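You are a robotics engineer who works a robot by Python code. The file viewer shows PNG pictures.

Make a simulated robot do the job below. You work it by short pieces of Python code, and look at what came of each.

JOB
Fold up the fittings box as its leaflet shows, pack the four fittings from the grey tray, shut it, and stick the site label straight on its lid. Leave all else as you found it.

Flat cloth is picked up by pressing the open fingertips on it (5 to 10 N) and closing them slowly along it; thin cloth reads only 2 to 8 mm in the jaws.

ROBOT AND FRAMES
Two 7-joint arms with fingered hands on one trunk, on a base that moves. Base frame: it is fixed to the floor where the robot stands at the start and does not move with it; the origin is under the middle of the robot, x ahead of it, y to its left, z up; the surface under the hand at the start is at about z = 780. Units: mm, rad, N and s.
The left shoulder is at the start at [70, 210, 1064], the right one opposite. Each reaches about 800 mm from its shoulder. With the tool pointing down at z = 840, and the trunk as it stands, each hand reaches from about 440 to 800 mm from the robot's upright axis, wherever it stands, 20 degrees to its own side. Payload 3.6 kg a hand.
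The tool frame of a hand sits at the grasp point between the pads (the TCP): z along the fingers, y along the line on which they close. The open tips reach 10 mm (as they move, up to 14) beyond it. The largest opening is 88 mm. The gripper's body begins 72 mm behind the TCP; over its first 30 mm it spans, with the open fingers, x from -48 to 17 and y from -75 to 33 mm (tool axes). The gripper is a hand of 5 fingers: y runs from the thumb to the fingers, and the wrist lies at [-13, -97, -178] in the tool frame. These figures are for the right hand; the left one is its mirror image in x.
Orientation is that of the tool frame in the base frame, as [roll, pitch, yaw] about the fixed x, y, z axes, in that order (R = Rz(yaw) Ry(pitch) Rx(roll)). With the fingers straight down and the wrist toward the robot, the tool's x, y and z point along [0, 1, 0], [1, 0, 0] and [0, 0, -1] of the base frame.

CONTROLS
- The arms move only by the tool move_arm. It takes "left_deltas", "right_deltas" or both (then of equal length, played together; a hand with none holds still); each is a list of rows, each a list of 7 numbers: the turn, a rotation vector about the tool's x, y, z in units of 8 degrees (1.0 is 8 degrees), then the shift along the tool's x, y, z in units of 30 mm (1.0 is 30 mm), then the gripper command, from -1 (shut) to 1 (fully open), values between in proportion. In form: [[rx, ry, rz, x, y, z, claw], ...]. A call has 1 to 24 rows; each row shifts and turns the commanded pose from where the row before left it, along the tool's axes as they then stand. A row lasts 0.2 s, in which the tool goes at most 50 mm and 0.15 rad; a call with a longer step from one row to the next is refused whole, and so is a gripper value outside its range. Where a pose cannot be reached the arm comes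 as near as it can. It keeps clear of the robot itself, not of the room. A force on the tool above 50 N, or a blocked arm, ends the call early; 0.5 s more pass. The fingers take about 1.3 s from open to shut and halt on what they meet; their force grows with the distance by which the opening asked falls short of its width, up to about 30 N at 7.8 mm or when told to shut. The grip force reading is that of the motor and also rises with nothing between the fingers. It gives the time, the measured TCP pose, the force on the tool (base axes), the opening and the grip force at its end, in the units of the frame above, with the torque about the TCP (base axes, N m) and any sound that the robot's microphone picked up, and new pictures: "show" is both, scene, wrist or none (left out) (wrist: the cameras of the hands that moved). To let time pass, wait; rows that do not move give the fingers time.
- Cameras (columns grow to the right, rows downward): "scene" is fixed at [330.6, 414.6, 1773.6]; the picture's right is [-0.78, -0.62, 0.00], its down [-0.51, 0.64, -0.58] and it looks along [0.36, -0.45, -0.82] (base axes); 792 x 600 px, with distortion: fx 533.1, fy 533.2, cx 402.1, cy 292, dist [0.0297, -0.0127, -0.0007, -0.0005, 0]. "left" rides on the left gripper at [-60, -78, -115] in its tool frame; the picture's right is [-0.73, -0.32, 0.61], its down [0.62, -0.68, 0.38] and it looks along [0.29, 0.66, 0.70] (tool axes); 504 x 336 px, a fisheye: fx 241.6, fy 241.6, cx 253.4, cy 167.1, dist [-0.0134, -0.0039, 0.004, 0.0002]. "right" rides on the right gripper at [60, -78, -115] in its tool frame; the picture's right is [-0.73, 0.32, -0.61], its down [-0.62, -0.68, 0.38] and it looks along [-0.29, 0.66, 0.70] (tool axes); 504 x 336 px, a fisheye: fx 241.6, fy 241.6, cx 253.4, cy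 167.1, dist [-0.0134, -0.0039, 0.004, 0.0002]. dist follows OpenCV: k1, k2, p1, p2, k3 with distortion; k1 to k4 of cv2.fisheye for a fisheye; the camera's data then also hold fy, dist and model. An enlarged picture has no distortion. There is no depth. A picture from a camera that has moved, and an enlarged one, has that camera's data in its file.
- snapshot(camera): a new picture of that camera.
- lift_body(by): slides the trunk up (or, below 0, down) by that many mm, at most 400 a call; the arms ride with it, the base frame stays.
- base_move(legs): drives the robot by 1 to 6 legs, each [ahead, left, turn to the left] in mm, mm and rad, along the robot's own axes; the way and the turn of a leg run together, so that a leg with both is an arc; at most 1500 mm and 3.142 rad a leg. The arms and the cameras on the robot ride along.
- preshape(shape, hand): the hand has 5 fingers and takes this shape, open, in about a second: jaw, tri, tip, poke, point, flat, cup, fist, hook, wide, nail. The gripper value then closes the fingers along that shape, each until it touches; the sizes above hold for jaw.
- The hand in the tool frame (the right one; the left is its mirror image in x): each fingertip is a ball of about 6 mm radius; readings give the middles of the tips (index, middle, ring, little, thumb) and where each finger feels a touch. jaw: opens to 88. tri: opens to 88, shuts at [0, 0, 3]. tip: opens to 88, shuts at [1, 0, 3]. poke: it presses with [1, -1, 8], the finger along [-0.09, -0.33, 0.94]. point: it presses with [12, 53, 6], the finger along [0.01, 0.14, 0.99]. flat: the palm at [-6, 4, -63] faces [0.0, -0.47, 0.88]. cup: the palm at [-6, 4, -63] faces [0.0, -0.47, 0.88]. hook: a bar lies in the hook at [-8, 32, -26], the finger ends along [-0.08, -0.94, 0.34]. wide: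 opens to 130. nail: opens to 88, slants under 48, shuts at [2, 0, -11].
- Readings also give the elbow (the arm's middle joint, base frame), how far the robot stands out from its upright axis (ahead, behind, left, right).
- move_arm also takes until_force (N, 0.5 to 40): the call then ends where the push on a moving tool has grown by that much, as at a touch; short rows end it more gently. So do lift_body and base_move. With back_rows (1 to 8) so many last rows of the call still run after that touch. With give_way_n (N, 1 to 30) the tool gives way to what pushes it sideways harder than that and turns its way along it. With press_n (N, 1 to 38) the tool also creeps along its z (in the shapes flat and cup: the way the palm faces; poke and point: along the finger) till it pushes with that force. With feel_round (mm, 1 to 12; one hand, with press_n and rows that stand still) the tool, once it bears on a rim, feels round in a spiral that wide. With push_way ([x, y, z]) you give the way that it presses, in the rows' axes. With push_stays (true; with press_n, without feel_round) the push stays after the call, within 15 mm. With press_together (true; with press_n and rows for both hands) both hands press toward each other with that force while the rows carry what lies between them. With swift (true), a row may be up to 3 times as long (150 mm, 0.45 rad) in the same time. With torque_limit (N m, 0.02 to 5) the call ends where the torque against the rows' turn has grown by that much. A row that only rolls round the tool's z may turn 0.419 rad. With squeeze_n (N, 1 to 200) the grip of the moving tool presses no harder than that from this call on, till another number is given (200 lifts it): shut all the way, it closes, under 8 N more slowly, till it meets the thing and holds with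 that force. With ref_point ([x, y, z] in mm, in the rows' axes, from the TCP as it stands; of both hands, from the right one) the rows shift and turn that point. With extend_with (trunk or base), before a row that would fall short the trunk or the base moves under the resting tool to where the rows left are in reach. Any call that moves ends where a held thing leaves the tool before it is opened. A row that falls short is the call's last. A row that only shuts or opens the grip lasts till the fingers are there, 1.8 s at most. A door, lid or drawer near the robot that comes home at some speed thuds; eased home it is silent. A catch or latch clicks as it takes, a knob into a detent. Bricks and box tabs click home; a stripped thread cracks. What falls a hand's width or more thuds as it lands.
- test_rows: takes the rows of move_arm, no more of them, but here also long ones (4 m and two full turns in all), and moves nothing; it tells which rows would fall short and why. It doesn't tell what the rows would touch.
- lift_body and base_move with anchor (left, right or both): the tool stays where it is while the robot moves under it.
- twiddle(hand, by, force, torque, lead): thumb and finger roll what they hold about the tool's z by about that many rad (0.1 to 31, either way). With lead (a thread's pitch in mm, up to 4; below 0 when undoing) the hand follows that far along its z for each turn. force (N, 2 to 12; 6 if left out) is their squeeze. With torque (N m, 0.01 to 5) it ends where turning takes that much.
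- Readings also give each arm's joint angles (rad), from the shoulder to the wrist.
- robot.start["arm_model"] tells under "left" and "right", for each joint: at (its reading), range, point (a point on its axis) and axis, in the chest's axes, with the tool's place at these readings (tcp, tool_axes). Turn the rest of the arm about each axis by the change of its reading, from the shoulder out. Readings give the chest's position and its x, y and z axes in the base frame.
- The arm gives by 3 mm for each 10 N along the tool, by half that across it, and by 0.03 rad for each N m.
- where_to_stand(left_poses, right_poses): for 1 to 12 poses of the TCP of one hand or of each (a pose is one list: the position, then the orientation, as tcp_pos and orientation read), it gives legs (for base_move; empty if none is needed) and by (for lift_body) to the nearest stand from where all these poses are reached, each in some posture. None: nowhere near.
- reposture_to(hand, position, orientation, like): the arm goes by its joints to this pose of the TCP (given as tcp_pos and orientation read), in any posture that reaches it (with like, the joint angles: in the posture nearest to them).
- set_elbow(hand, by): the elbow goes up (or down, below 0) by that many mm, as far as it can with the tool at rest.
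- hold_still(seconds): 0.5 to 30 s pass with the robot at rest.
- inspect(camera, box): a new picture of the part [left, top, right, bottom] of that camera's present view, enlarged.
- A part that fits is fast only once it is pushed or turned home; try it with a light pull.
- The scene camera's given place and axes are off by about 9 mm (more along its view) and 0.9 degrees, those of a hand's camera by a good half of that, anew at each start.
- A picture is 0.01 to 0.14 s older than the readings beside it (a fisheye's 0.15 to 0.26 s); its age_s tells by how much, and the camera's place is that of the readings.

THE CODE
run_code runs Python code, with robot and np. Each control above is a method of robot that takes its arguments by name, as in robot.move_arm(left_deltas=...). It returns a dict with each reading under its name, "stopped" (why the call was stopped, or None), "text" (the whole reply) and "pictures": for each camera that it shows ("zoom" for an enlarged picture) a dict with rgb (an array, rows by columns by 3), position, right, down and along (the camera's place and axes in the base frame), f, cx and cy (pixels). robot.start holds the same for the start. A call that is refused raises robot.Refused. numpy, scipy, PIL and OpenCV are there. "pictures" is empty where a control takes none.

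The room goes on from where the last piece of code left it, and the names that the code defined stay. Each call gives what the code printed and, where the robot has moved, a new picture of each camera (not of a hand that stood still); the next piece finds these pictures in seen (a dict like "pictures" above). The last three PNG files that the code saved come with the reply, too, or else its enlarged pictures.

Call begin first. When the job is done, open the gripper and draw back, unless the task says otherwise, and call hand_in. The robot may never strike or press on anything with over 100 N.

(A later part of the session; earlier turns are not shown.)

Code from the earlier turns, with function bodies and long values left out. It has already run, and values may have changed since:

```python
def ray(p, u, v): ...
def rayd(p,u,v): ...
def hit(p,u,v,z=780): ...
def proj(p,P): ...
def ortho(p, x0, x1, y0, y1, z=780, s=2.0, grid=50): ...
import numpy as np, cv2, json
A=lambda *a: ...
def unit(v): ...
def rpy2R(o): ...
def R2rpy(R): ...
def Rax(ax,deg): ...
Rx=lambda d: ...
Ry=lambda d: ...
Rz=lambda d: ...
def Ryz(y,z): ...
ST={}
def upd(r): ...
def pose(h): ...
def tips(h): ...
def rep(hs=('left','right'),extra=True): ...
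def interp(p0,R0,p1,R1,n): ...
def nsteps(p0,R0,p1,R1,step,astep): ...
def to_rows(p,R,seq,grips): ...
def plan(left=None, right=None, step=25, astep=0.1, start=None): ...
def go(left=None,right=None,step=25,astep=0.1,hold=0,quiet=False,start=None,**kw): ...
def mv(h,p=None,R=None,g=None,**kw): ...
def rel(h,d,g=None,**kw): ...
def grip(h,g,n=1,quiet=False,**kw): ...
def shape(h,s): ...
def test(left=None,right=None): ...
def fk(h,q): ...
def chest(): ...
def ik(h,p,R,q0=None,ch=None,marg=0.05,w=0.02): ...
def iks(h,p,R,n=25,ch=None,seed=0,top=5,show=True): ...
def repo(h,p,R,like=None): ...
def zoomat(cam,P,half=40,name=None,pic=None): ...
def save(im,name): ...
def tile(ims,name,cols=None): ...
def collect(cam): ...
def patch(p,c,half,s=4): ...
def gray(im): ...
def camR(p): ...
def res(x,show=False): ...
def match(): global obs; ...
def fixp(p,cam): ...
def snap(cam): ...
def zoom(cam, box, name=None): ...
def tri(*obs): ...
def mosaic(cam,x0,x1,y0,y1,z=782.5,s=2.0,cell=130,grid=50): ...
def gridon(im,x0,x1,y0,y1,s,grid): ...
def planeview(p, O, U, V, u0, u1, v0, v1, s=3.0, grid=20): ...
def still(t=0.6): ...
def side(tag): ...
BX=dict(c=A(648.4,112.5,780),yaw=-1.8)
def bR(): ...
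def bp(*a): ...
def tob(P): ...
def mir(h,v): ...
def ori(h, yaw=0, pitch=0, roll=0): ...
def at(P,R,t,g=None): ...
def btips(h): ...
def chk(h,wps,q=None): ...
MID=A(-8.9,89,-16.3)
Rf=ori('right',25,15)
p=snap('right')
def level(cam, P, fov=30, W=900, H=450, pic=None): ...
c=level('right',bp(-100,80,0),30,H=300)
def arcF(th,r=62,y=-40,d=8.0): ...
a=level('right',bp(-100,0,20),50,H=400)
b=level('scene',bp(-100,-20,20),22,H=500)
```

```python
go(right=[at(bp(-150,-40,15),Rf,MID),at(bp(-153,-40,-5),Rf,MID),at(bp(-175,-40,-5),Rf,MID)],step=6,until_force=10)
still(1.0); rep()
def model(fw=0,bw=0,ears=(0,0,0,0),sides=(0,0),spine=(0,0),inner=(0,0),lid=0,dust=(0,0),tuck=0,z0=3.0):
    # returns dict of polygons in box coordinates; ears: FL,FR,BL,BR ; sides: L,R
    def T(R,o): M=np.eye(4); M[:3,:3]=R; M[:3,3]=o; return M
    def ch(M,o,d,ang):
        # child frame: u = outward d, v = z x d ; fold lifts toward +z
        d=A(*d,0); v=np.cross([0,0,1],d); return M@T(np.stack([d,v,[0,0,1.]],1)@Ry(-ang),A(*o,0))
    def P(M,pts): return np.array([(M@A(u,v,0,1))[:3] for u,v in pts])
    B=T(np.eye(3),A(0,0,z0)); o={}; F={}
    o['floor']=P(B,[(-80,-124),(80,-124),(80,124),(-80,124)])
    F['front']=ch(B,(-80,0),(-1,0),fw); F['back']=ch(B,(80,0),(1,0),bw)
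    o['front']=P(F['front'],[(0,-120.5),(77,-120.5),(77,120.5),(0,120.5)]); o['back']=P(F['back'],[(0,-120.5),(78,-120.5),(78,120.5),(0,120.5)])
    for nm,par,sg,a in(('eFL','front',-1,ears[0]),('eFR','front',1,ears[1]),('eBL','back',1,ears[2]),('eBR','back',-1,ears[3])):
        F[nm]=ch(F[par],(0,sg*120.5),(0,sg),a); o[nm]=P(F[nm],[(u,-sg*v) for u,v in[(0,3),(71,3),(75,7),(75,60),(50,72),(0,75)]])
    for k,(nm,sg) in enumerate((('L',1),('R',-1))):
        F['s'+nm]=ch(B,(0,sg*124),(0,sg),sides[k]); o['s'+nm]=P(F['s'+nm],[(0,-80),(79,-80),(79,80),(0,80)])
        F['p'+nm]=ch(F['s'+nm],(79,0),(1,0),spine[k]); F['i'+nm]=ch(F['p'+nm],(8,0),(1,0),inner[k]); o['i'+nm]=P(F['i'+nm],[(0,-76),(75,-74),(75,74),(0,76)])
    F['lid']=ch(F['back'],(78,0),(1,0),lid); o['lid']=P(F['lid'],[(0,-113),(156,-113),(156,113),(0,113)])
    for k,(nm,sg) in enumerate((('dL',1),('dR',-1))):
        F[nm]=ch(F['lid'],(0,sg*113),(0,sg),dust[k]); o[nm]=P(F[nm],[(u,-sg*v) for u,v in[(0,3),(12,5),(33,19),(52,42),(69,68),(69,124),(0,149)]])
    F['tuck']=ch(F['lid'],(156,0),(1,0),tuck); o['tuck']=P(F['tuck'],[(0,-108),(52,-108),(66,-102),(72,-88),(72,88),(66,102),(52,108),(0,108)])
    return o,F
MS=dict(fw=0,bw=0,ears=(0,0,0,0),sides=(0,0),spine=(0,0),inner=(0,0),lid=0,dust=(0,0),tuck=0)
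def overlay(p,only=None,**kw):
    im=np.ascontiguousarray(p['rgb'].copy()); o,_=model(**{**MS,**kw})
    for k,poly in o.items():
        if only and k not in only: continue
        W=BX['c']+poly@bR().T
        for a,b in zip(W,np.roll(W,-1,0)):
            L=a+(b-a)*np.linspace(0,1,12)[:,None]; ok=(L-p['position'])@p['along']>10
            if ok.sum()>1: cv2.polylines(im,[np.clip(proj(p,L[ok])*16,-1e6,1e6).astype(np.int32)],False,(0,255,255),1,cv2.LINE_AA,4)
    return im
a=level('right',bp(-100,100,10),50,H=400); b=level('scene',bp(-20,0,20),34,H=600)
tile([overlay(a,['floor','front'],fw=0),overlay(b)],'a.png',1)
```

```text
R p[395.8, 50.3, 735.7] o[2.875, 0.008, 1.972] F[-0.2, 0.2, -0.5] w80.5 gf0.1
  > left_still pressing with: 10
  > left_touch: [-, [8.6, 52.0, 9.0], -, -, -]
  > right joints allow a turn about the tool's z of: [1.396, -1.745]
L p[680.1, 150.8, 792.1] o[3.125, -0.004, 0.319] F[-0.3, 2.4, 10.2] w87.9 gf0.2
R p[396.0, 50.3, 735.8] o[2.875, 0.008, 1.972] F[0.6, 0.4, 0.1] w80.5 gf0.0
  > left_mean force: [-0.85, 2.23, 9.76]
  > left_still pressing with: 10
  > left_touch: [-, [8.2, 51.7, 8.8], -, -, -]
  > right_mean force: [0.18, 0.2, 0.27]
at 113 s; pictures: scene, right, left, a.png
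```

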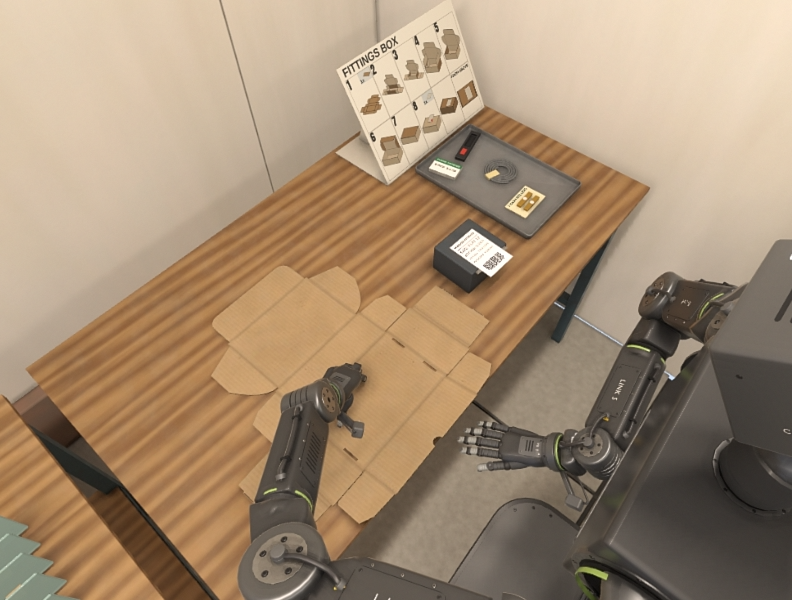

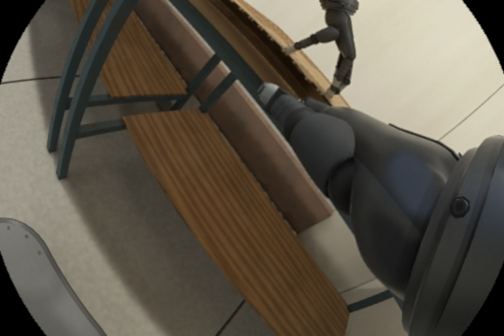

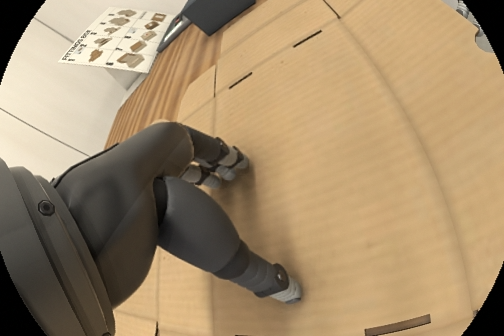

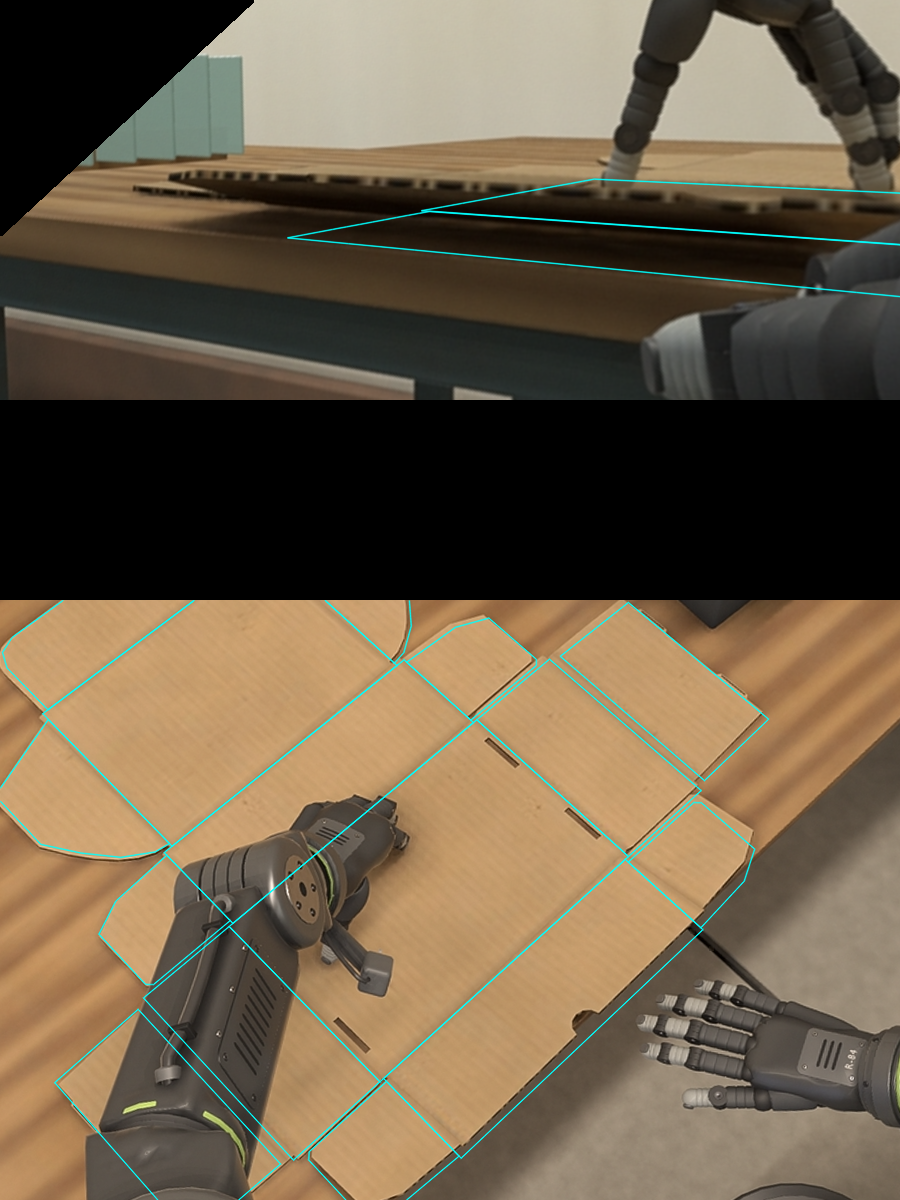

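```python
import inspect as _ins
SL=A([(42,117.3),(-42,117.3),(42,-117.3),(-42,-117.3)])
def findbox(cam='scene',rng=14,show=False,use=(0,1,2,3)):
    p=snap(cam); got=[]; ims=[]
    T=np.full((176,60),200,np.float32); T[88-66:88+66,30-9:30+9]=80; T=cv2.GaussianBlur(T,(0,0),2)
    for i in use:
        c=bp(*SL[i],3); u,v=proj(p,c)[0]
        if not(5<u<p['rgb'].shape[1]-5 and 5<v<p['rgb'].shape[0]-5): continue
        z=zoomat(cam,c,45,pic=p)
        im=planeview(z,c,bR()@A(0,-1,0),bR()@A(1,0,0),-7.5-rng,7.5+rng,-22-rng,22+rng,s=4,grid=0); ims.append(im)
        m=cv2.matchTemplate(gray(im),T,cv2.TM_CCOEFF_NORMED); _,sc,_,(cc,r)=cv2.minMaxLoc(m)
        if sc>0.75: got.append((SL[i],SL[i]+A(rng-r/4,rng-cc/4),sc))
    if show: tile(ims,'s.png')
    if len(got)<2: print('slots found',got); return
    a=A([g[0] for g in got]); b=A([g[1] for g in got]); a0=a-a.mean(0); b0=b-b.mean(0)
    th=np.arctan2((a0[:,0]*b0[:,1]-a0[:,1]*b0[:,0]).sum(),(a0*b0).sum()); R2=Rz(np.degrees(th))[:2,:2]; t=b.mean(0)-R2@a.mean(0)
    e=np.abs(a@R2.T+t-b).max(); BX['c']=bp(*t,0); BX['yaw']+=np.degrees(th); print('box',BX['c'],round(BX['yaw'],2),'n',len(got),'err',round(e,1))
rel('left',(0,0,25),step=10,quiet=True); still(0.5)
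findbox('scene'); findbox('left')
RL=ori('left',82)
go(left=[(bp(-45,20,40),RL),(bp(-45,20,16),RL)],step=20,quiet=True)
grip('left',1,n=8,press_n=12,push_stays=True); print(btips('left'))
```

```text
box [650.4 111.1 780. ] -0.84 n 3 err 0.1
box [651.8 113.1 780. ] -0.89 n 3 err 0.3
L p[606.6, 133.2, 792.1] o[3.119, -0.008, 0.128] F[-0.6, 4.7, 13.1] w88.0 gf0.0
  > left_mean force: [-0.51, 2.27, 10.11]
  > left_still pressing with: 12
  > left_touch: [-, [6.3, 51.0, 10.9], -, -, -]
  > right_mean force: [0.2, -0.07, 0.11]
  > left joints allow a turn about the tool's z of: [1.571, 0.0]
[[-43.3 -30.4  11. ]
 [-29.7 -28.4   9.2]
 [-15.1 -26.9  12.9]
 [ -3.6 -22.6  29.5]
 [-52.9  69.8   9.9]]
at 118 s; pictures: scene, left, 385_zoom.png, 386_zoom.png, 387_zoom.png
```

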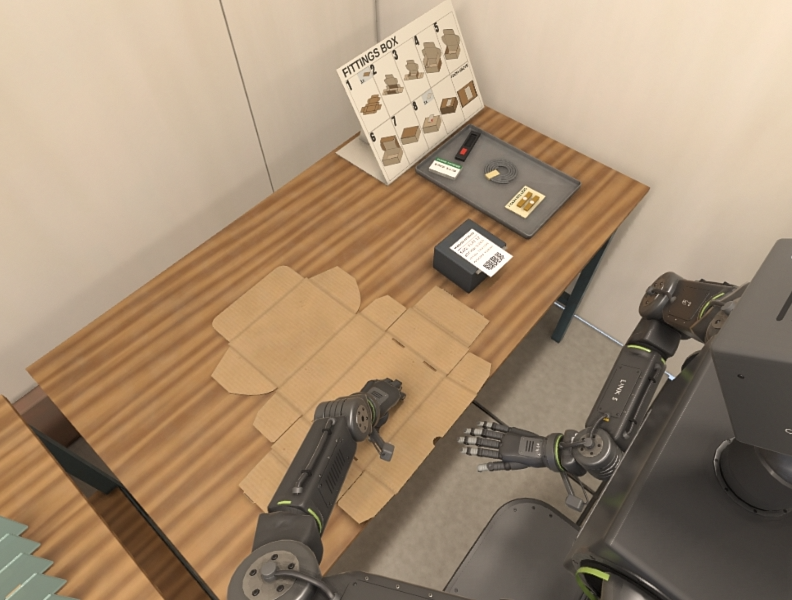

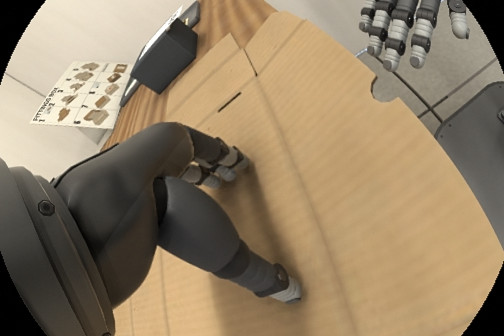

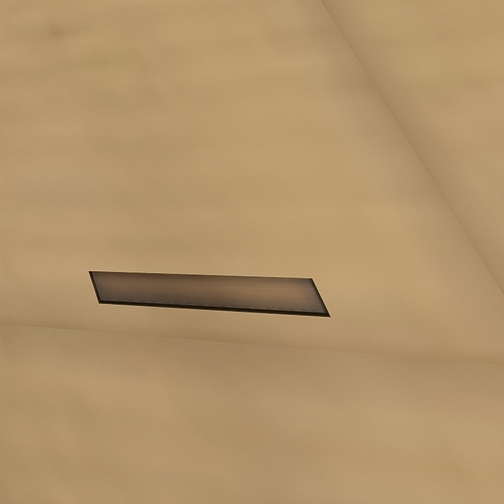

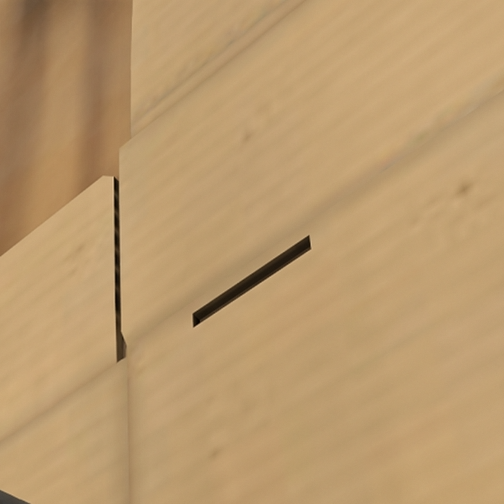

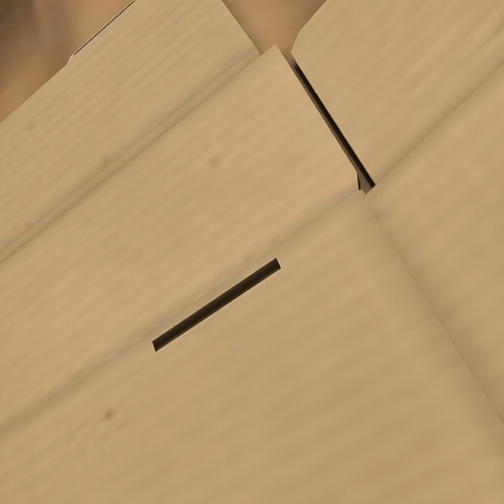

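```python
def nopic(): save(np.zeros((4,4,3),np.uint8),'z.png')
Rf=ori('right',22,18)
go(right=[at(bp(-152,-20,-6),Rf,MID),at(arcF(20,68,-20),Rf,MID)],step=8,quiet=True)
for th in (35,50,60,70):
    go(right=[at(arcF(th,66,-20),Rf,MID)],step=5,quiet=True); still(0.8)
    print(th,btips('right')[1:3].tolist(),ST['right_mean force'],ST.get('right_touch'),'L',ST['left_tcp_pos'],ST['left_mean force'])
go(right=[at(arcF(45,66,-20),Rf,MID),at(arcF(30,72,-20),Rf,MID),at(bp(-170,-20,25),Rf,MID)],step=8,quiet=True); still(0.8)
a=level('left',bp(-100,-60,30),70,H=500); b=level('scene',bp(-60,0,20),30,H=500)
tile([overlay(a,['floor','front','eFR'],fw=50),overlay(b,['floor','front','eFL','eFR'],fw=50)],'a.png',1)
```

```text
35 [[-139.6, -19.0, 33.8], [-141.0, -38.5, 34.3]] [-0.93, 0.03, -3.72] [None, [-13.0, 92.2, -21.3], [-30.8, 84.0, -26.1], None, None] L [606.9, 131.8, 790.8] [0.84, 1.79, 12.42]
50 [[-128.8, -21.5, 47.9], [-128.8, -41.8, 50.0]] [-2.87, 0.81, -2.54] [None, None, [-31.7, 89.2, -19.7], None, None] L [606.6, 130.4, 790.8] [1.53, -2.19, 11.25]
60 [[-119.6, -19.6, 51.4], [-118.9, -37.7, 62.4]] [-2.85, -0.94, -2.58] [None, None, [-29.9, 90.1, -22.8], None, None] L [606.7, 129.9, 791.2] [1.45, -2.73, 12.54]
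70 [[-112.4, -19.8, 59.2], [-111.2, -39.3, 65.1]] [-3.28, 0.97, -0.3] [None, None, [-32.0, 87.9, -19.1], None, None] L [606.5, 130.7, 790.8] [1.63, -2.28, 11.7]
at 134 s; pictures: scene, right, a.png
```

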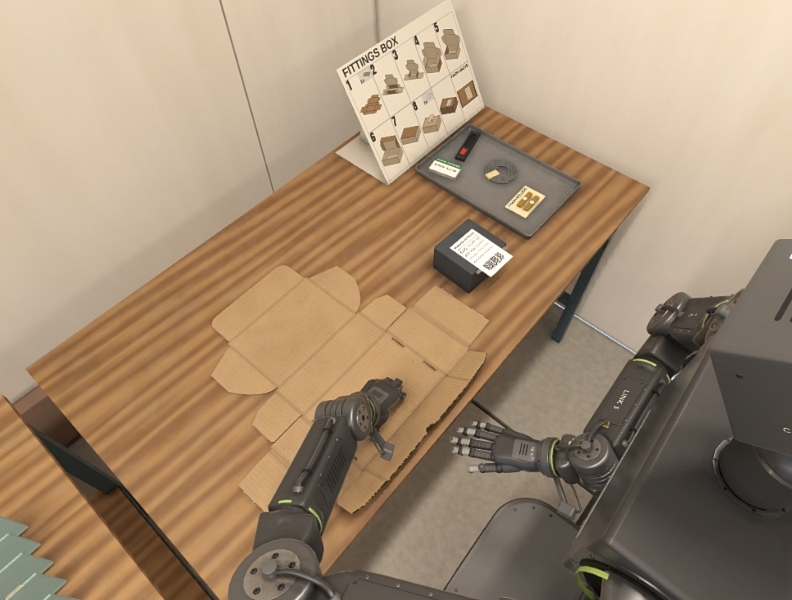

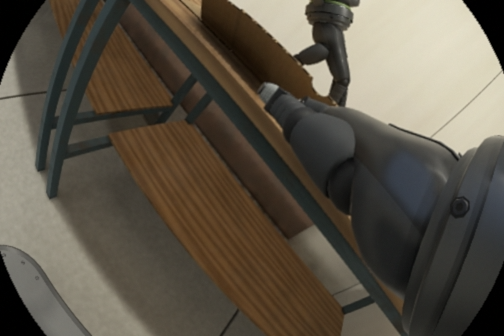

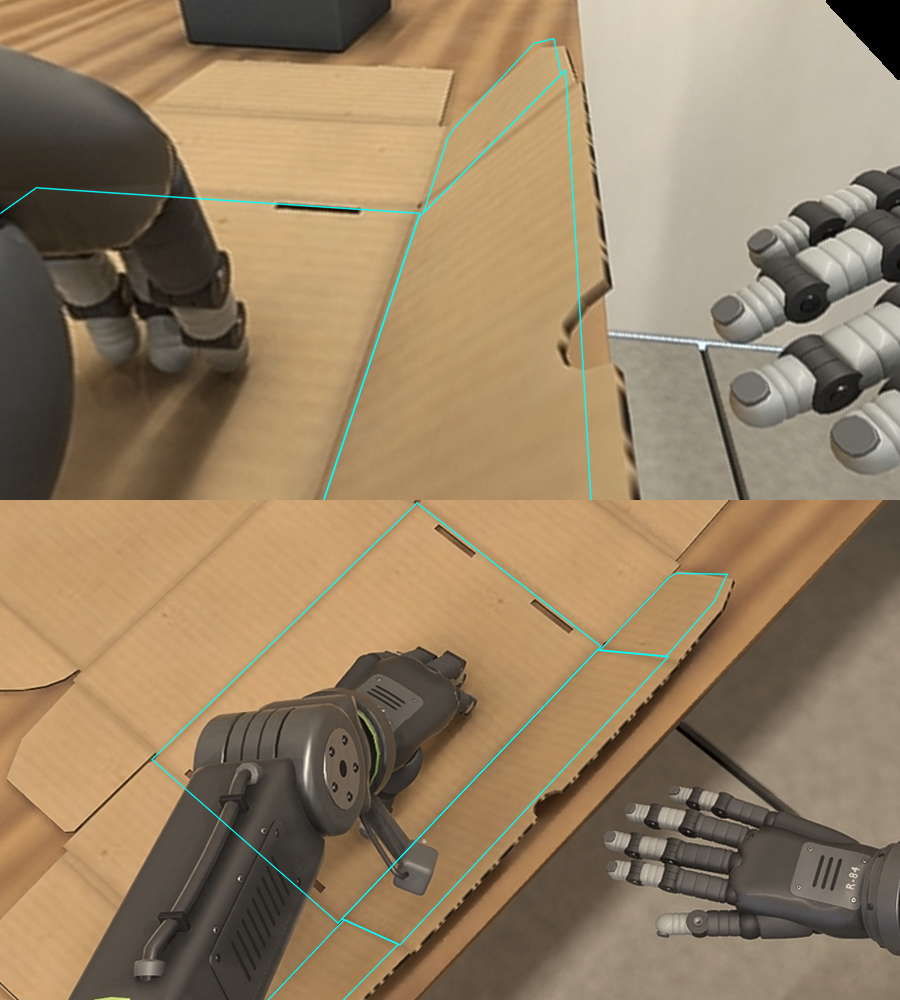

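```python
p=snap('right')
print('leg foot',hit(p,52,196,0),hit(p,40,168,0))
for z in (150,200,250,300): print(z,'shelf corner',hit(p,111,132,z),'edge',hit(p,240,310,z),'crossbar',hit(p,62,150,z))
print(ST['robot x, y, heading'],ST['stands out'])
ps=snap('scene')
for z in(200,250,300): print('base',z,[np.round(hit(ps,u,v,z)) for u,v in((515,498),(580,530),(470,555),(440,598))])
```

```text
leg foot [558.6 489.5   0. ] [561.8 619.3   0. ]
150 shelf corner [863.4 589.7 150. ] edge [ 815.  -265.2  150. ] crossbar [619.7 566.4 150. ]
200 shelf corner [821.6 553.6 200. ] edge [ 776.6 -239.8  200. ] crossbar [595.3 532.1 200. ]
250 shelf corner [779.7 517.6 250. ] edge [ 738.3 -214.4  250. ] crossbar [571.  497.7 250. ]
300 shelf corner [737.9 481.5 300. ] edge [ 699.9 -189.   300. ] crossbar [546.7 463.3 300. ]
[138.1, 108.4, 0.003] [526.0, 267.0, 415.0, 445.0]
base 200 [array([335., -81., 200.]), array([ 155., -122.,  200.]), array([349., 116., 200.]), array([352., 245., 200.])]
base 250 [array([334., -66., 250.]), array([ 160., -105.,  250.]), array([349., 126., 250.]), array([351., 250., 250.])]
base 300 [array([334., -50., 300.]), array([166., -88., 300.]), array([348., 135., 300.]), array([350., 256., 300.])]
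at 134 s; pictures: none, as the robot has not moved
```

```python
go(left=[(bp(-35,20,60),RL),(bp(0,120,200),ori('left',50))],step=25,quiet=True)
W=[at(bp(-165,-40,85),Rf,MID),at(bp(-90,-80,120),ori('right',22,5),MID),(bp(-60,-200,200),ori('right',20))]
t=test(right=W); print(t)
if 'every row' in t:
    go(right=W,step=25); shape('right','poke'); shape('left','flat')
    r=upd(robot.base_move(legs=[[62,140,-0.52]])); r=upd(robot.lift_body(by=-30)); still(0.5); rep()
    print(ST['robot x, y, heading'],ST['chest position'])
```

```text
right hand would fall short: row 2, 3 (row 2: joint 4 at its end (1 is at the shoulder); short by 36.0 mm and 0.087 rad; another posture of the arm reaches the last pose; with extend_with the robot looks for a place from which the rows are in reach)
right fingertips at the last pose, as now bent (base frame): [[662.0, -51.0, 1001.0], [673.0, -67.0, 993.0], [676.0, -86.0, 1000.0], [664.0, -109.0, 1011.0], [622.0, -39.0, 1019.0]]
at 137 s; pictures: scene, left
```

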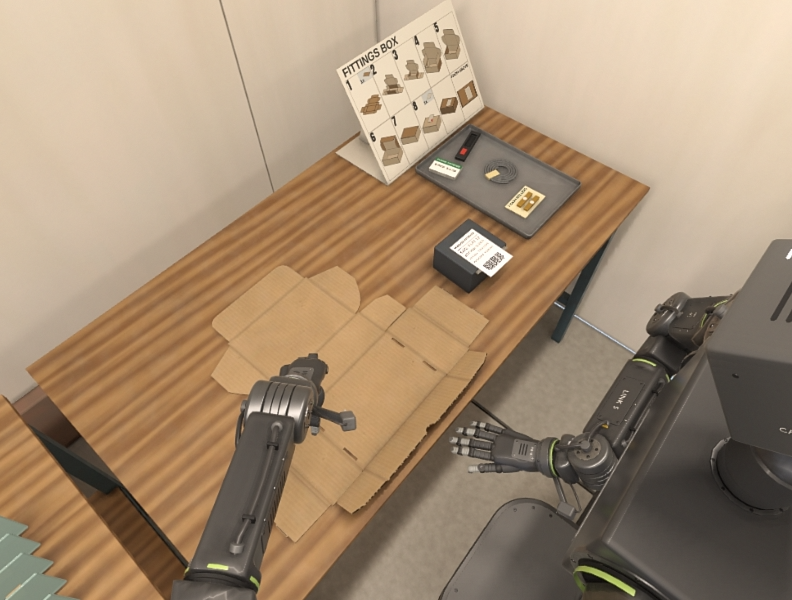

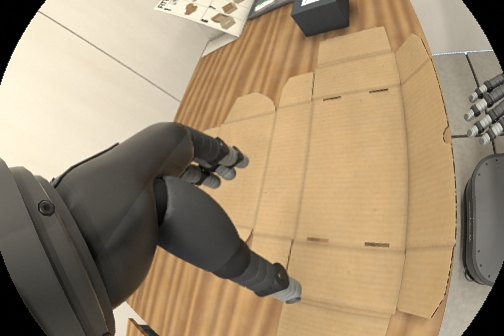

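```python
W=[at(bp(-165,-40,80),Rf,MID),at(bp(-60,-50,90),Rf,MID),at(bp(30,-80,130),ori('right',22,10),MID),(bp(0,-170,200),ori('right',20))]
t=test(right=W); print(t)
if 'every row' in t:
    go(right=W,step=25); shape('right','poke'); shape('left','flat')
    r=upd(robot.base_move(legs=[[28,150,-0.52]])); r=upd(robot.lift_body(by=-30)); still(0.5); rep()
    print(ST['robot x, y, heading'],ST['chest position'])
```

```text
every row is in reach
right fingertips at the last pose, as now bent (base frame): [[723.0, -21.0, 1000.0], [734.0, -38.0, 992.0], [736.0, -57.0, 999.0], [724.0, -80.0, 1010.0], [683.0, -10.0, 1019.0]]
R p[648.8, -56.1, 980.3] o[-3.138, -0.005, 1.908] F[-0.5, -0.8, 0.4] w80.5 gf0.1
  > right joints allow a turn about the tool's z of: [2.094, -2.094]
L p[714.6, 93.0, 945.8] o[-3.125, -0.002, 0.153] F[0.6, -0.4, 0.1] w80.5 gf0.0
R p[564.7, -152.0, 950.0] o[-3.136, -0.003, 1.386] F[0.2, 0.3, -0.5] w0.0 gf0.0
  > left_mean force: [0.53, 0.29, 0.25]
  > right_mean force: [-0.13, 0.09, -0.05]
[200.8, 244.9, -0.514] [203.6, 242.4, 1172.2]
at 147 s; pictures: scene, right, left
```

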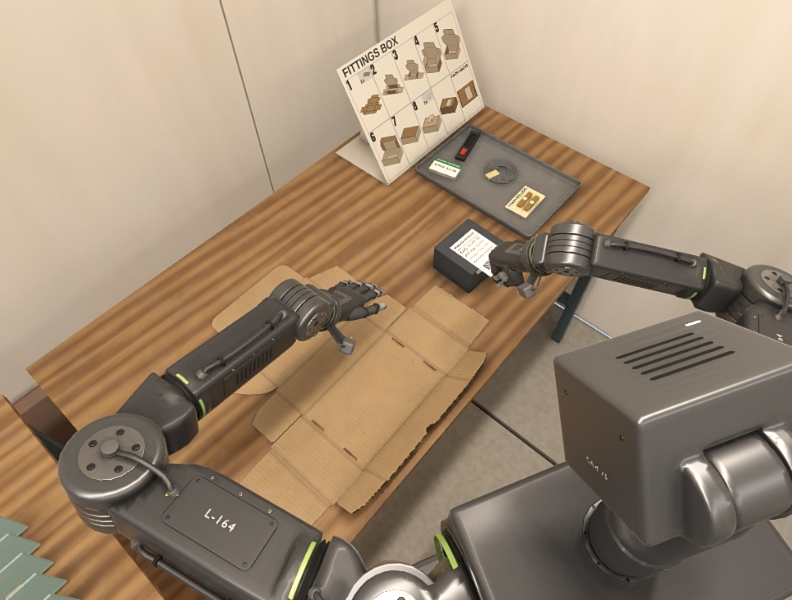

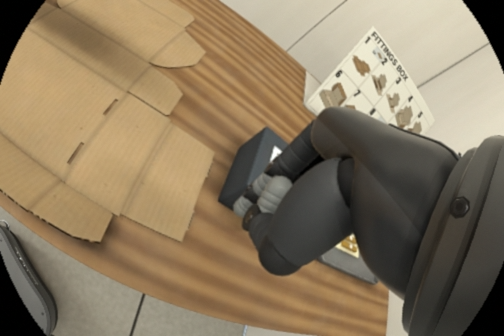

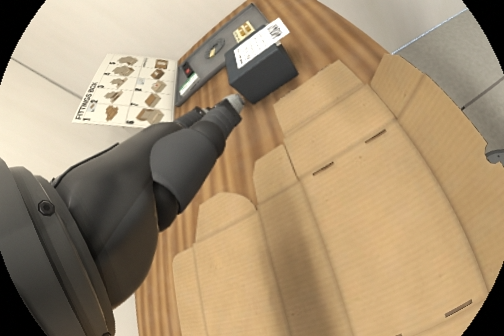

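```python
def Rfn(f,n):
    f=unit(f); n=unit(A(n)-f*np.dot(n,f)); ft=A(0,0.755,0.656); ft=unit(ft); nt=A(0,-ft[2],ft[1])
    return bR()@np.stack([f,n,np.cross(f,n)],1)@np.stack([ft,nt,np.cross(ft,nt)],1).T
def dirv(h,yaw,slope):
    s=1 if h=='right' else -1; y,l=np.radians([yaw,slope]); return A(np.cos(y)*np.cos(l),s*np.sin(y)*np.cos(l),-np.sin(l))
findbox('left'); nopic()
MIDL=mir('left',MID)
f0=dirv('left',72,22)
def lidpose(th,r=175,y=160,d=9,k=0.7):
    t=np.radians(th); P=bp(80+r*np.cos(t)+d*np.sin(t),y,2+r*np.sin(t)-d*np.cos(t))
    Q=Ry(-th*k); return at(P,Rfn(Q@f0,Q@A(0,0,1)),MIDL)
Ru=Rfn(f0,(0,0,1))
iks('left',*at(bp(255,230,120),Ru,MIDL)[:2],n=20)
chk('left',[at(bp(150,230,200),Rfn(dirv('left',72,10),(-1,0,0)),MIDL),at(bp(255,230,120),Ru,MIDL),at(bp(250,200,15),Ru,MIDL)]+[lidpose(t) for t in(10,40,70,100,130)])
POK=A(2.3,0.9,2.9)
chk('right',[at(bp(-122,-30,55),ori('right',20),POK),at(bp(-135,-30,25),ori('right',20),POK),(bp(10,-20,15),ori('right',20))])
```

```text
box [653.7 112.6 780. ] -0.87 n 3 err 0.3
left 0.46 [0.71, 1.32, -1.07, 1.15, 0.03, 0.95, -1.93] elb [ 576.  607. 1105.] wr [842. 556. 992.]
left 0.46 [0.72, 1.32, -1.09, 1.15, 0.03, 0.95, -1.93] elb [ 577.  607. 1106.] wr [842. 556. 992.]
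left 0.45 [0.39, 1.23, -0.57, 1.15, -0.26, 0.97, -1.77] elb [ 565.  606. 1074.] wr [842. 556. 992.]
left 0.41 [0.29, 1.15, -0.32, 1.15, -0.47, 1.0, -1.66] elb [ 559.  601. 1052.] wr [842. 556. 992.]
left 0.41 [0.28, 1.14, -0.3, 1.15, -0.49, 1.01, -1.65] elb [ 558.  600. 1050.] wr [842. 556. 992.]
[2.26, 1.9, -2.52, 1.72, 2.81, -0.99, -0.19] err 2.3 0.8 marg 0.05 elb [ 469.  674. 1101.] wr [ 733.  573. 1023.]
[2.22, 1.63, -2.52, 1.58, 2.81, -0.62, 1.61] err 41.9 15.4 marg 0.05 elb [ 530.  652. 1153.] wr [ 789.  547. 1066.]
[0.43, 0.98, -0.62, 0.88, 2.81, -1.03, 1.2] err 0.1 0.0 marg 0.05 elb [ 574.  556. 1013.] wr [836. 526. 887.]
[0.4, 0.94, -0.58, 1.01, 2.81, -0.9, 1.09] err 0.0 0.0 marg 0.06 elb [ 569.  552. 1004.] wr [829. 486. 886.]
[-0.04, 1.02, -0.14, 1.49, 2.81, -0.72, 0.81] err 0.0 0.0 marg 0.05 elb [ 514.  607. 1007.] wr [771. 487. 934.]
[-0.43, 0.85, 0.26, 1.86, 2.7, -0.7, 0.54] err 0.0 0.0 marg 0.16 elb [434. 626. 983.] wr [690. 488. 948.]
[-0.64, 0.57, 0.38, 2.04, 2.59, -0.86, 0.15] err 0.0 0.0 marg 0.27 elb [341. 608. 954.] wr [606. 489. 918.]
[-0.71, 0.34, 0.34, 1.95, 2.51, -1.18, -0.36] err 0.0 0.0 marg 0.23 elb [276. 570. 937.] wr [543. 490. 846.]
[0.86, 0.56, -1.43, 2.19, 0.51, -1.2, 0.74] err 0.0 0.0 marg 0.21 elb [ 273. -198.  996.] wr [ 444.   38. 1016.]
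[0.79, 0.59, -1.47, 2.17, 0.42, -1.15, 0.75] err 0.0 0.0 marg 0.27 elb [ 256. -196.  984.] wr [431.  39. 986.]
[0.93, 0.25, -1.42, 1.57, 0.64, -0.98, 0.53] err 0.0 0.0 marg 0.44 elb [ 350. -136.  995.] wr [576.  49. 973.]
at 147 s; pictures: none, as the robot has not moved
```

```python
QU=[0.4,1.2,-0.57,1.15,-0.26,0.97,-1.8]
chk('left',[at(bp(250,200,15),Ru,MIDL)]+[lidpose(t) for t in(10,40,70,100,130)],QU)
go(left=[(bp(100,220,290),ori('left',65,20))],step=35,quiet=True)
p_,R_,_=at(bp(230,250,260),Ru,MIDL)
repo('left',p_,R_,QU)
RP=ori('right',20)
go(right=[at(bp(-90,-60,130),RP,POK),at(bp(-120,-30,80),RP,POK)],step=25)
```

```text
[0.43, 0.98, -0.63, 0.88, -0.33, 1.03, -1.95] err 0.0 0.0 marg 0.38 elb [ 574.  556. 1013.] wr [836. 526. 887.]
[0.4, 0.95, -0.59, 1.01, -0.33, 0.91, -2.06] err 0.0 0.0 marg 0.51 elb [ 569.  552. 1004.] wr [829. 486. 886.]
[-0.03, 1.04, -0.17, 1.49, -0.28, 0.72, -2.36] err 0.0 0.0 marg 0.64 elb [ 517.  609. 1013.] wr [771. 487. 934.]
[-0.44, 0.88, 0.24, 1.86, -0.4, 0.69, -2.64] err 0.0 0.0 marg 0.36 elb [437. 629. 988.] wr [690. 488. 948.]
[-0.62, 0.54, 0.4, 2.04, -0.6, 0.88, -2.95] err 0.0 0.0 marg 0.05 elb [337. 601. 947.] wr [606. 489. 918.]
[-0.57, 0.0, 0.62, 2.1, -1.07, 1.36, -2.95] err 24.9 10.5 marg 0.05 elb [248. 479. 901.] wr [540. 489. 887.]
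ik [0.43, 1.62, -0.6, 1.44, -0.03, 0.9, -1.64] 0.0 0.0
L p[889.0, 386.3, 1127.0] o[-1.098, -0.005, -2.838] F[0.2, 0.0, -0.2] w80.5 gf0.0
[0.869, 1.614, -1.038, 1.45, -0.042, 0.899, -1.641]
R p[532.1, 80.3, 862.9] o[-3.142, 0.004, 1.902] F[-0.9, 0.8, 0.0] w0.0 gf0.0
  > right joints allow a turn about the tool's z of: [0.349, -3.665]
at 157 s; pictures: scene, right, left
```

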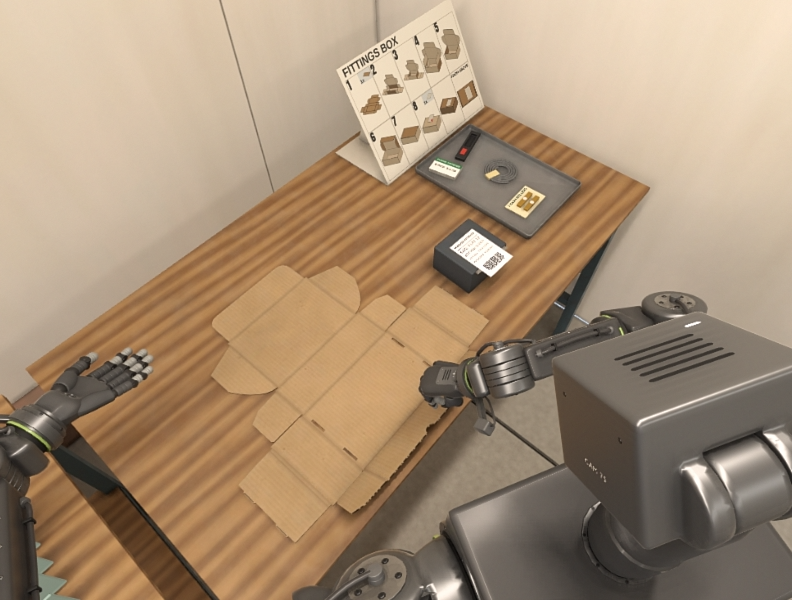

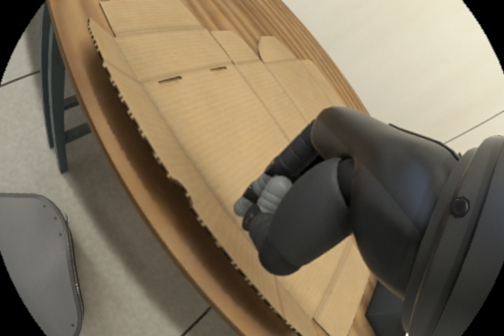

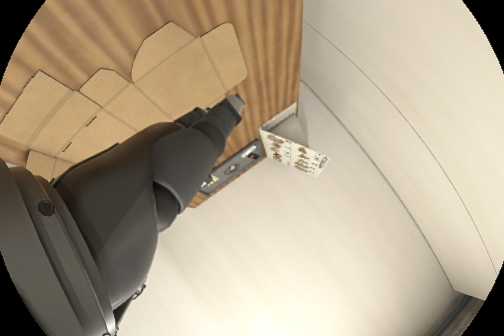

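```python
go(left=[at(bp(250,215,120),Ru,MIDL),at(bp(252,205,40),Ru,MIDL)],step=25,quiet=True); print(btips('left'),ST['left_joint angles'])
def arcFin(th,r=58,y=-30,d=7.5):
    t=np.radians(th); return bp(-80-r*np.cos(t)+d*np.sin(t),y,2+r*np.sin(t)+d*np.cos(t))
go(right=[at(arcFin(52),RP,POK)],step=10,quiet=True)
go(right=[at(arcFin(t),RP,POK) for t in(42,32,22,14)],step=4,until_force=8); still(0.8); rep(); print(btips('right')[0])
a=level('left',bp(250,120,20),70,H=500); b=level('right',bp(0,100,20),80,H=500)
tile([overlay(a,['floor','lid','dL','back']),overlay(b,['floor','front','back','lid'],fw=14)],'a.png',1)
```

```text
[[267.2 220.2  44.3]
 [252.4 206.2  38.2]
 [233.3 208.   43.6]
 [209.7 217.7  55.3]
 [280.9 257.7  65.6]] [0.637, 1.138, -1.089, 0.976, 0.063, 0.983, -2.089]
R p[517.7, 83.6, 807.2] o[3.137, -0.002, 1.903] F[1.4, -0.6, 1.9] w0.0 gf0.0
  > right_touch: [[4.2, 3.2, 9.0], -, -, -, -]
  > right joints allow a turn about the tool's z of: [0.349, -3.84]
L p[909.9, 342.8, 905.5] o[-1.098, 0.002, -2.844] F[-0.4, -0.5, 0.0] w80.5 gf0.0
R p[517.6, 83.8, 807.3] o[3.137, -0.002, 1.903] F[0.4, -0.3, 1.0] w0.0 gf0.1
  > left_mean force: [0.08, 0.32, -0.01]
  > right_mean force: [0.66, -0.73, 1.12]
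  > right_touch: [[3.8, 2.4, 9.0], -, -, -, -]
[-135.5  -28.8   23.6]
at 165 s; pictures: scene, right, left, a.png
```

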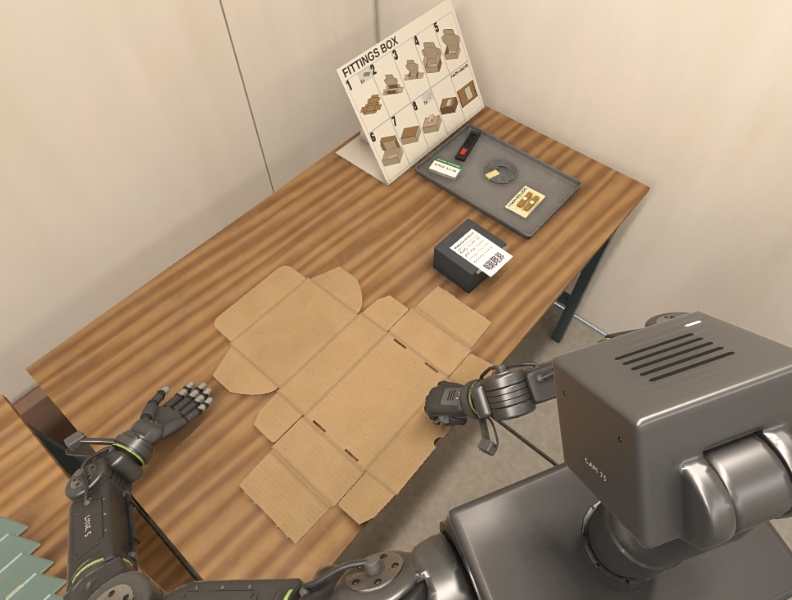

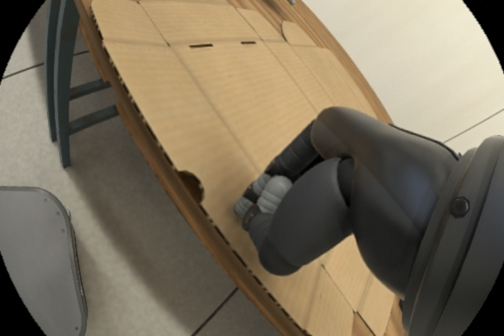

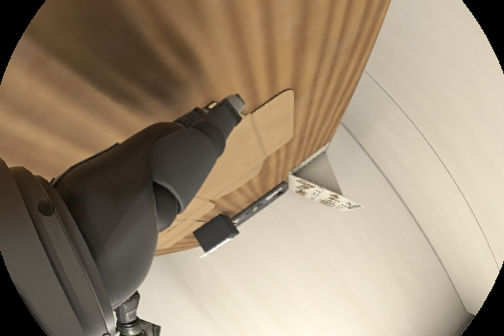

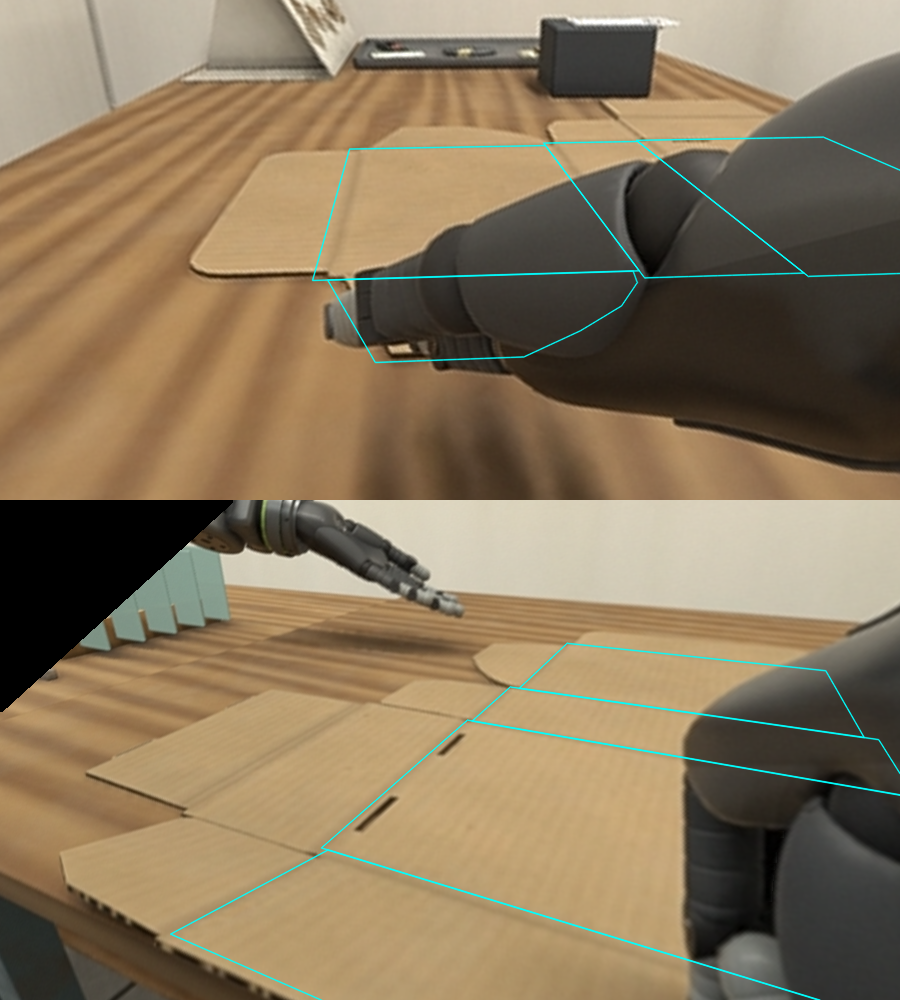

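```python
go(right=[at(arcFin(t),RP,POK) for t in(30,45,55)]+[at(bp(-90,-30,100),RP,POK)],step=6,quiet=True); still(0.8)
findbox('right')
b=level('right',bp(-60,120,20),60,H=450)
ims=[overlay(b,['floor','front','eFL','sL'],fw=35)]
shape('right','jaw'); 
go(right=[(bp(10,-20,90),ori('right',35)),(bp(20,-10,16),ori('right',35))],step=20,quiet=True)
grip('right',1,n=8,press_n=12,push_stays=True); print(btips('right')); still(0.5)
b=level('right',bp(250,182,10),20,H=450); ims.append(overlay(b,['dL','eBL']))
tile(ims,'a.png',1)
```

```text
box [647.9 109.7 780. ] -1.21 n 2 err 0.1
R p[668.0, 100.1, 790.3] o[3.115, 0.001, 2.161] F[-4.2, -1.9, 13.3] w81.9 gf0.0
  > left_mean force: [0.11, -0.24, -0.18]
  > right_mean force: [-2.2, -1.24, 9.84]
  > right_still pressing with: 12
  > right_touch: [-, [-7.8, 51.4, 10.6], -, -, [-0.3, -49.2, 7.5]]
  > right joints allow a turn about the tool's z of: [1.92, -1.396]
[[ 57.6  22.9   9.2]
 [ 67.2  12.1   7.8]
 [ 74.5   1.2  12. ]
 [ 79.8 -11.4  27. ]
 [-20.6 -37.3   8.4]]
at 176 s; pictures: scene, right, a.png
```

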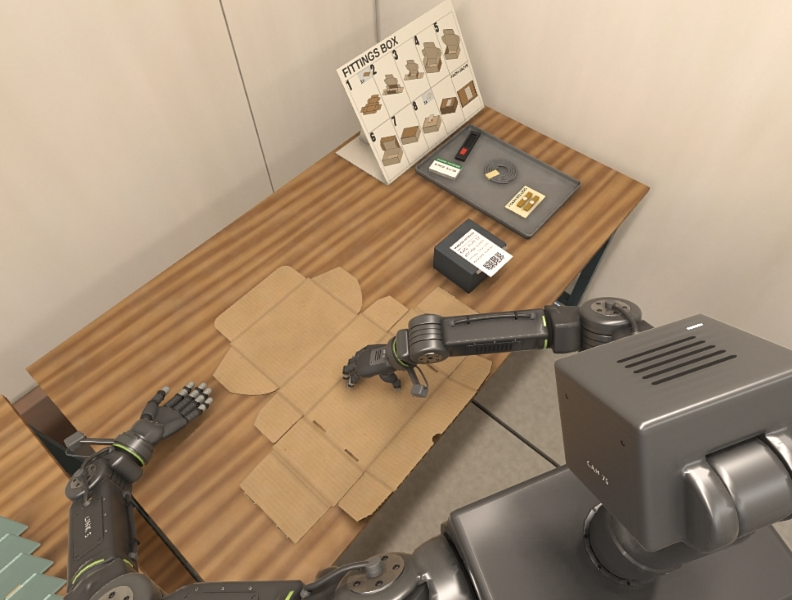

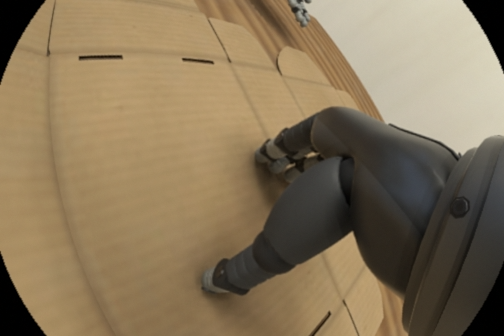

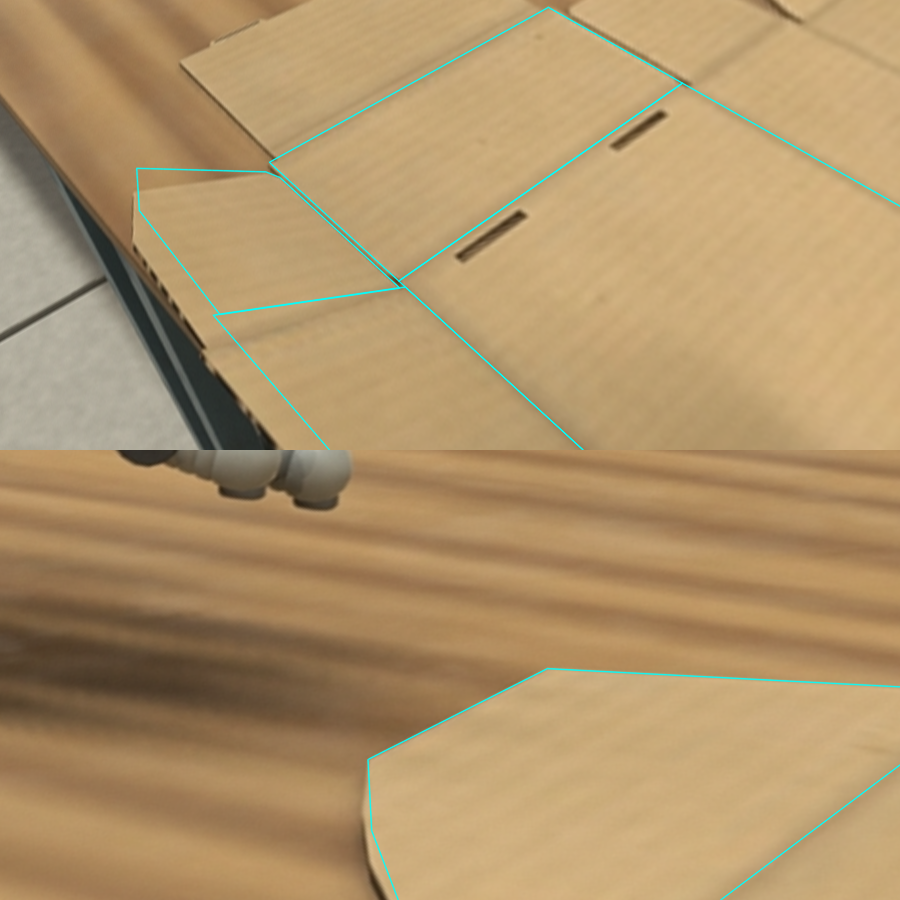

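```python
Rn=Rfn(dirv('left',75,38),(0,0,1))
chk('left',[at(bp(255,198,8),Rn,MIDL)])
go(left=[at(bp(255,198,25),Rn,MIDL)],step=10,quiet=True)
rel('left',(0,0,-22),step=2,until_force=2); print(btips('left'))
still(0.5)
b=level('right',bp(255,185,5),8,H=400); ims=[b['rgb']]
rel('left',bR()@A(0,-20,0),step=2,until_force=3); print(btips('left'))
still(0.5); rep('left')
b=level('right',bp(255,185,5),8,H=400); ims.append(b['rgb'])
tile(ims,'a.png',1)
```

```text
[0.86, 1.11, -1.29, 1.0, -0.27, 0.84, -1.81] err 0.0 0.0 marg 0.57 elb [ 606.  559. 1072.] wr [857. 490. 940.]
L p[915.7, 304.8, 875.4] o[-1.381, 0.005, -2.902] F[0.5, 0.3, 0.4] w80.5 gf0.0
  stopped: stopped in row 11 (left hand): the force on the tool changed by as much as was asked; the commanded pose now lies on the row's line, as far along as the tool got
  > left_touch: [-, [8.8, 94.9, -15.3], -, -, -]
  > right_still pressing with: 12
  > right_touch: [-, [-8.0, 52.9, 8.9], -, -, [-0.4, -50.0, 6.2]]
  > left joints allow a turn about the tool's z of: [1.222, -0.349]
  > stopped in row 11 (left hand): the force on the tool changed by as much as was asked; the commanded pose now lies on the row's line, as far along as the tool got
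[[271.8 208.6  12.5]
 [255.8 197.5   4.1]
 [237.2 198.5  11.4]
 [215.2 205.6  27.2]
 [289.1 238.5  41.9]]
L p[917.6, 297.0, 876.6] o[-1.379, 0.005, -2.902] F[0.9, 0.1, 2.1] w80.5 gf0.0
  stopped: stopped in row 6 (left hand): the force on the tool changed by as much as was asked; the commanded pose now lies on the row's line, as far along as the tool got
  > left_touch: [-, [9.5, 95.6, -15.9], -, -, -]
  > right_still pressing with: 12
  > right_touch: [-, [-7.7, 53.4, 9.4], -, -, [1.1, -48.2, 7.5]]
  > left joints allow a turn about the tool's z of: [1.222, -0.349]
  > stopped in row 6 (left hand): the force on the tool changed by as much as was asked; the commanded pose now lies on the row's line, as far along as the tool got
[[273.9 200.7  13.7]
 [257.9 189.5   5.3]
 [239.3 190.6  12.6]
 [217.3 197.7  28.4]
 [291.2 230.6  43. ]]
L p[915.9, 297.5, 876.0] o[-1.38, 0.005, -2.905] F[0.2, -0.3, 1.9] w80.5 gf0.2
  > left_mean force: [0.31, -0.49, 2.25]
  > left_touch: [-, [8.7, 95.2, -15.0], -, -, -]
  > right_mean force: [-2.64, -2.02, 12.52]
  > right_still pressing with: 12
  > right_touch: [-, [-7.5, 53.0, 9.7], -, -, [1.9, -50.8, 6.8]]
at 187 s; pictures: scene, left, a.png
```

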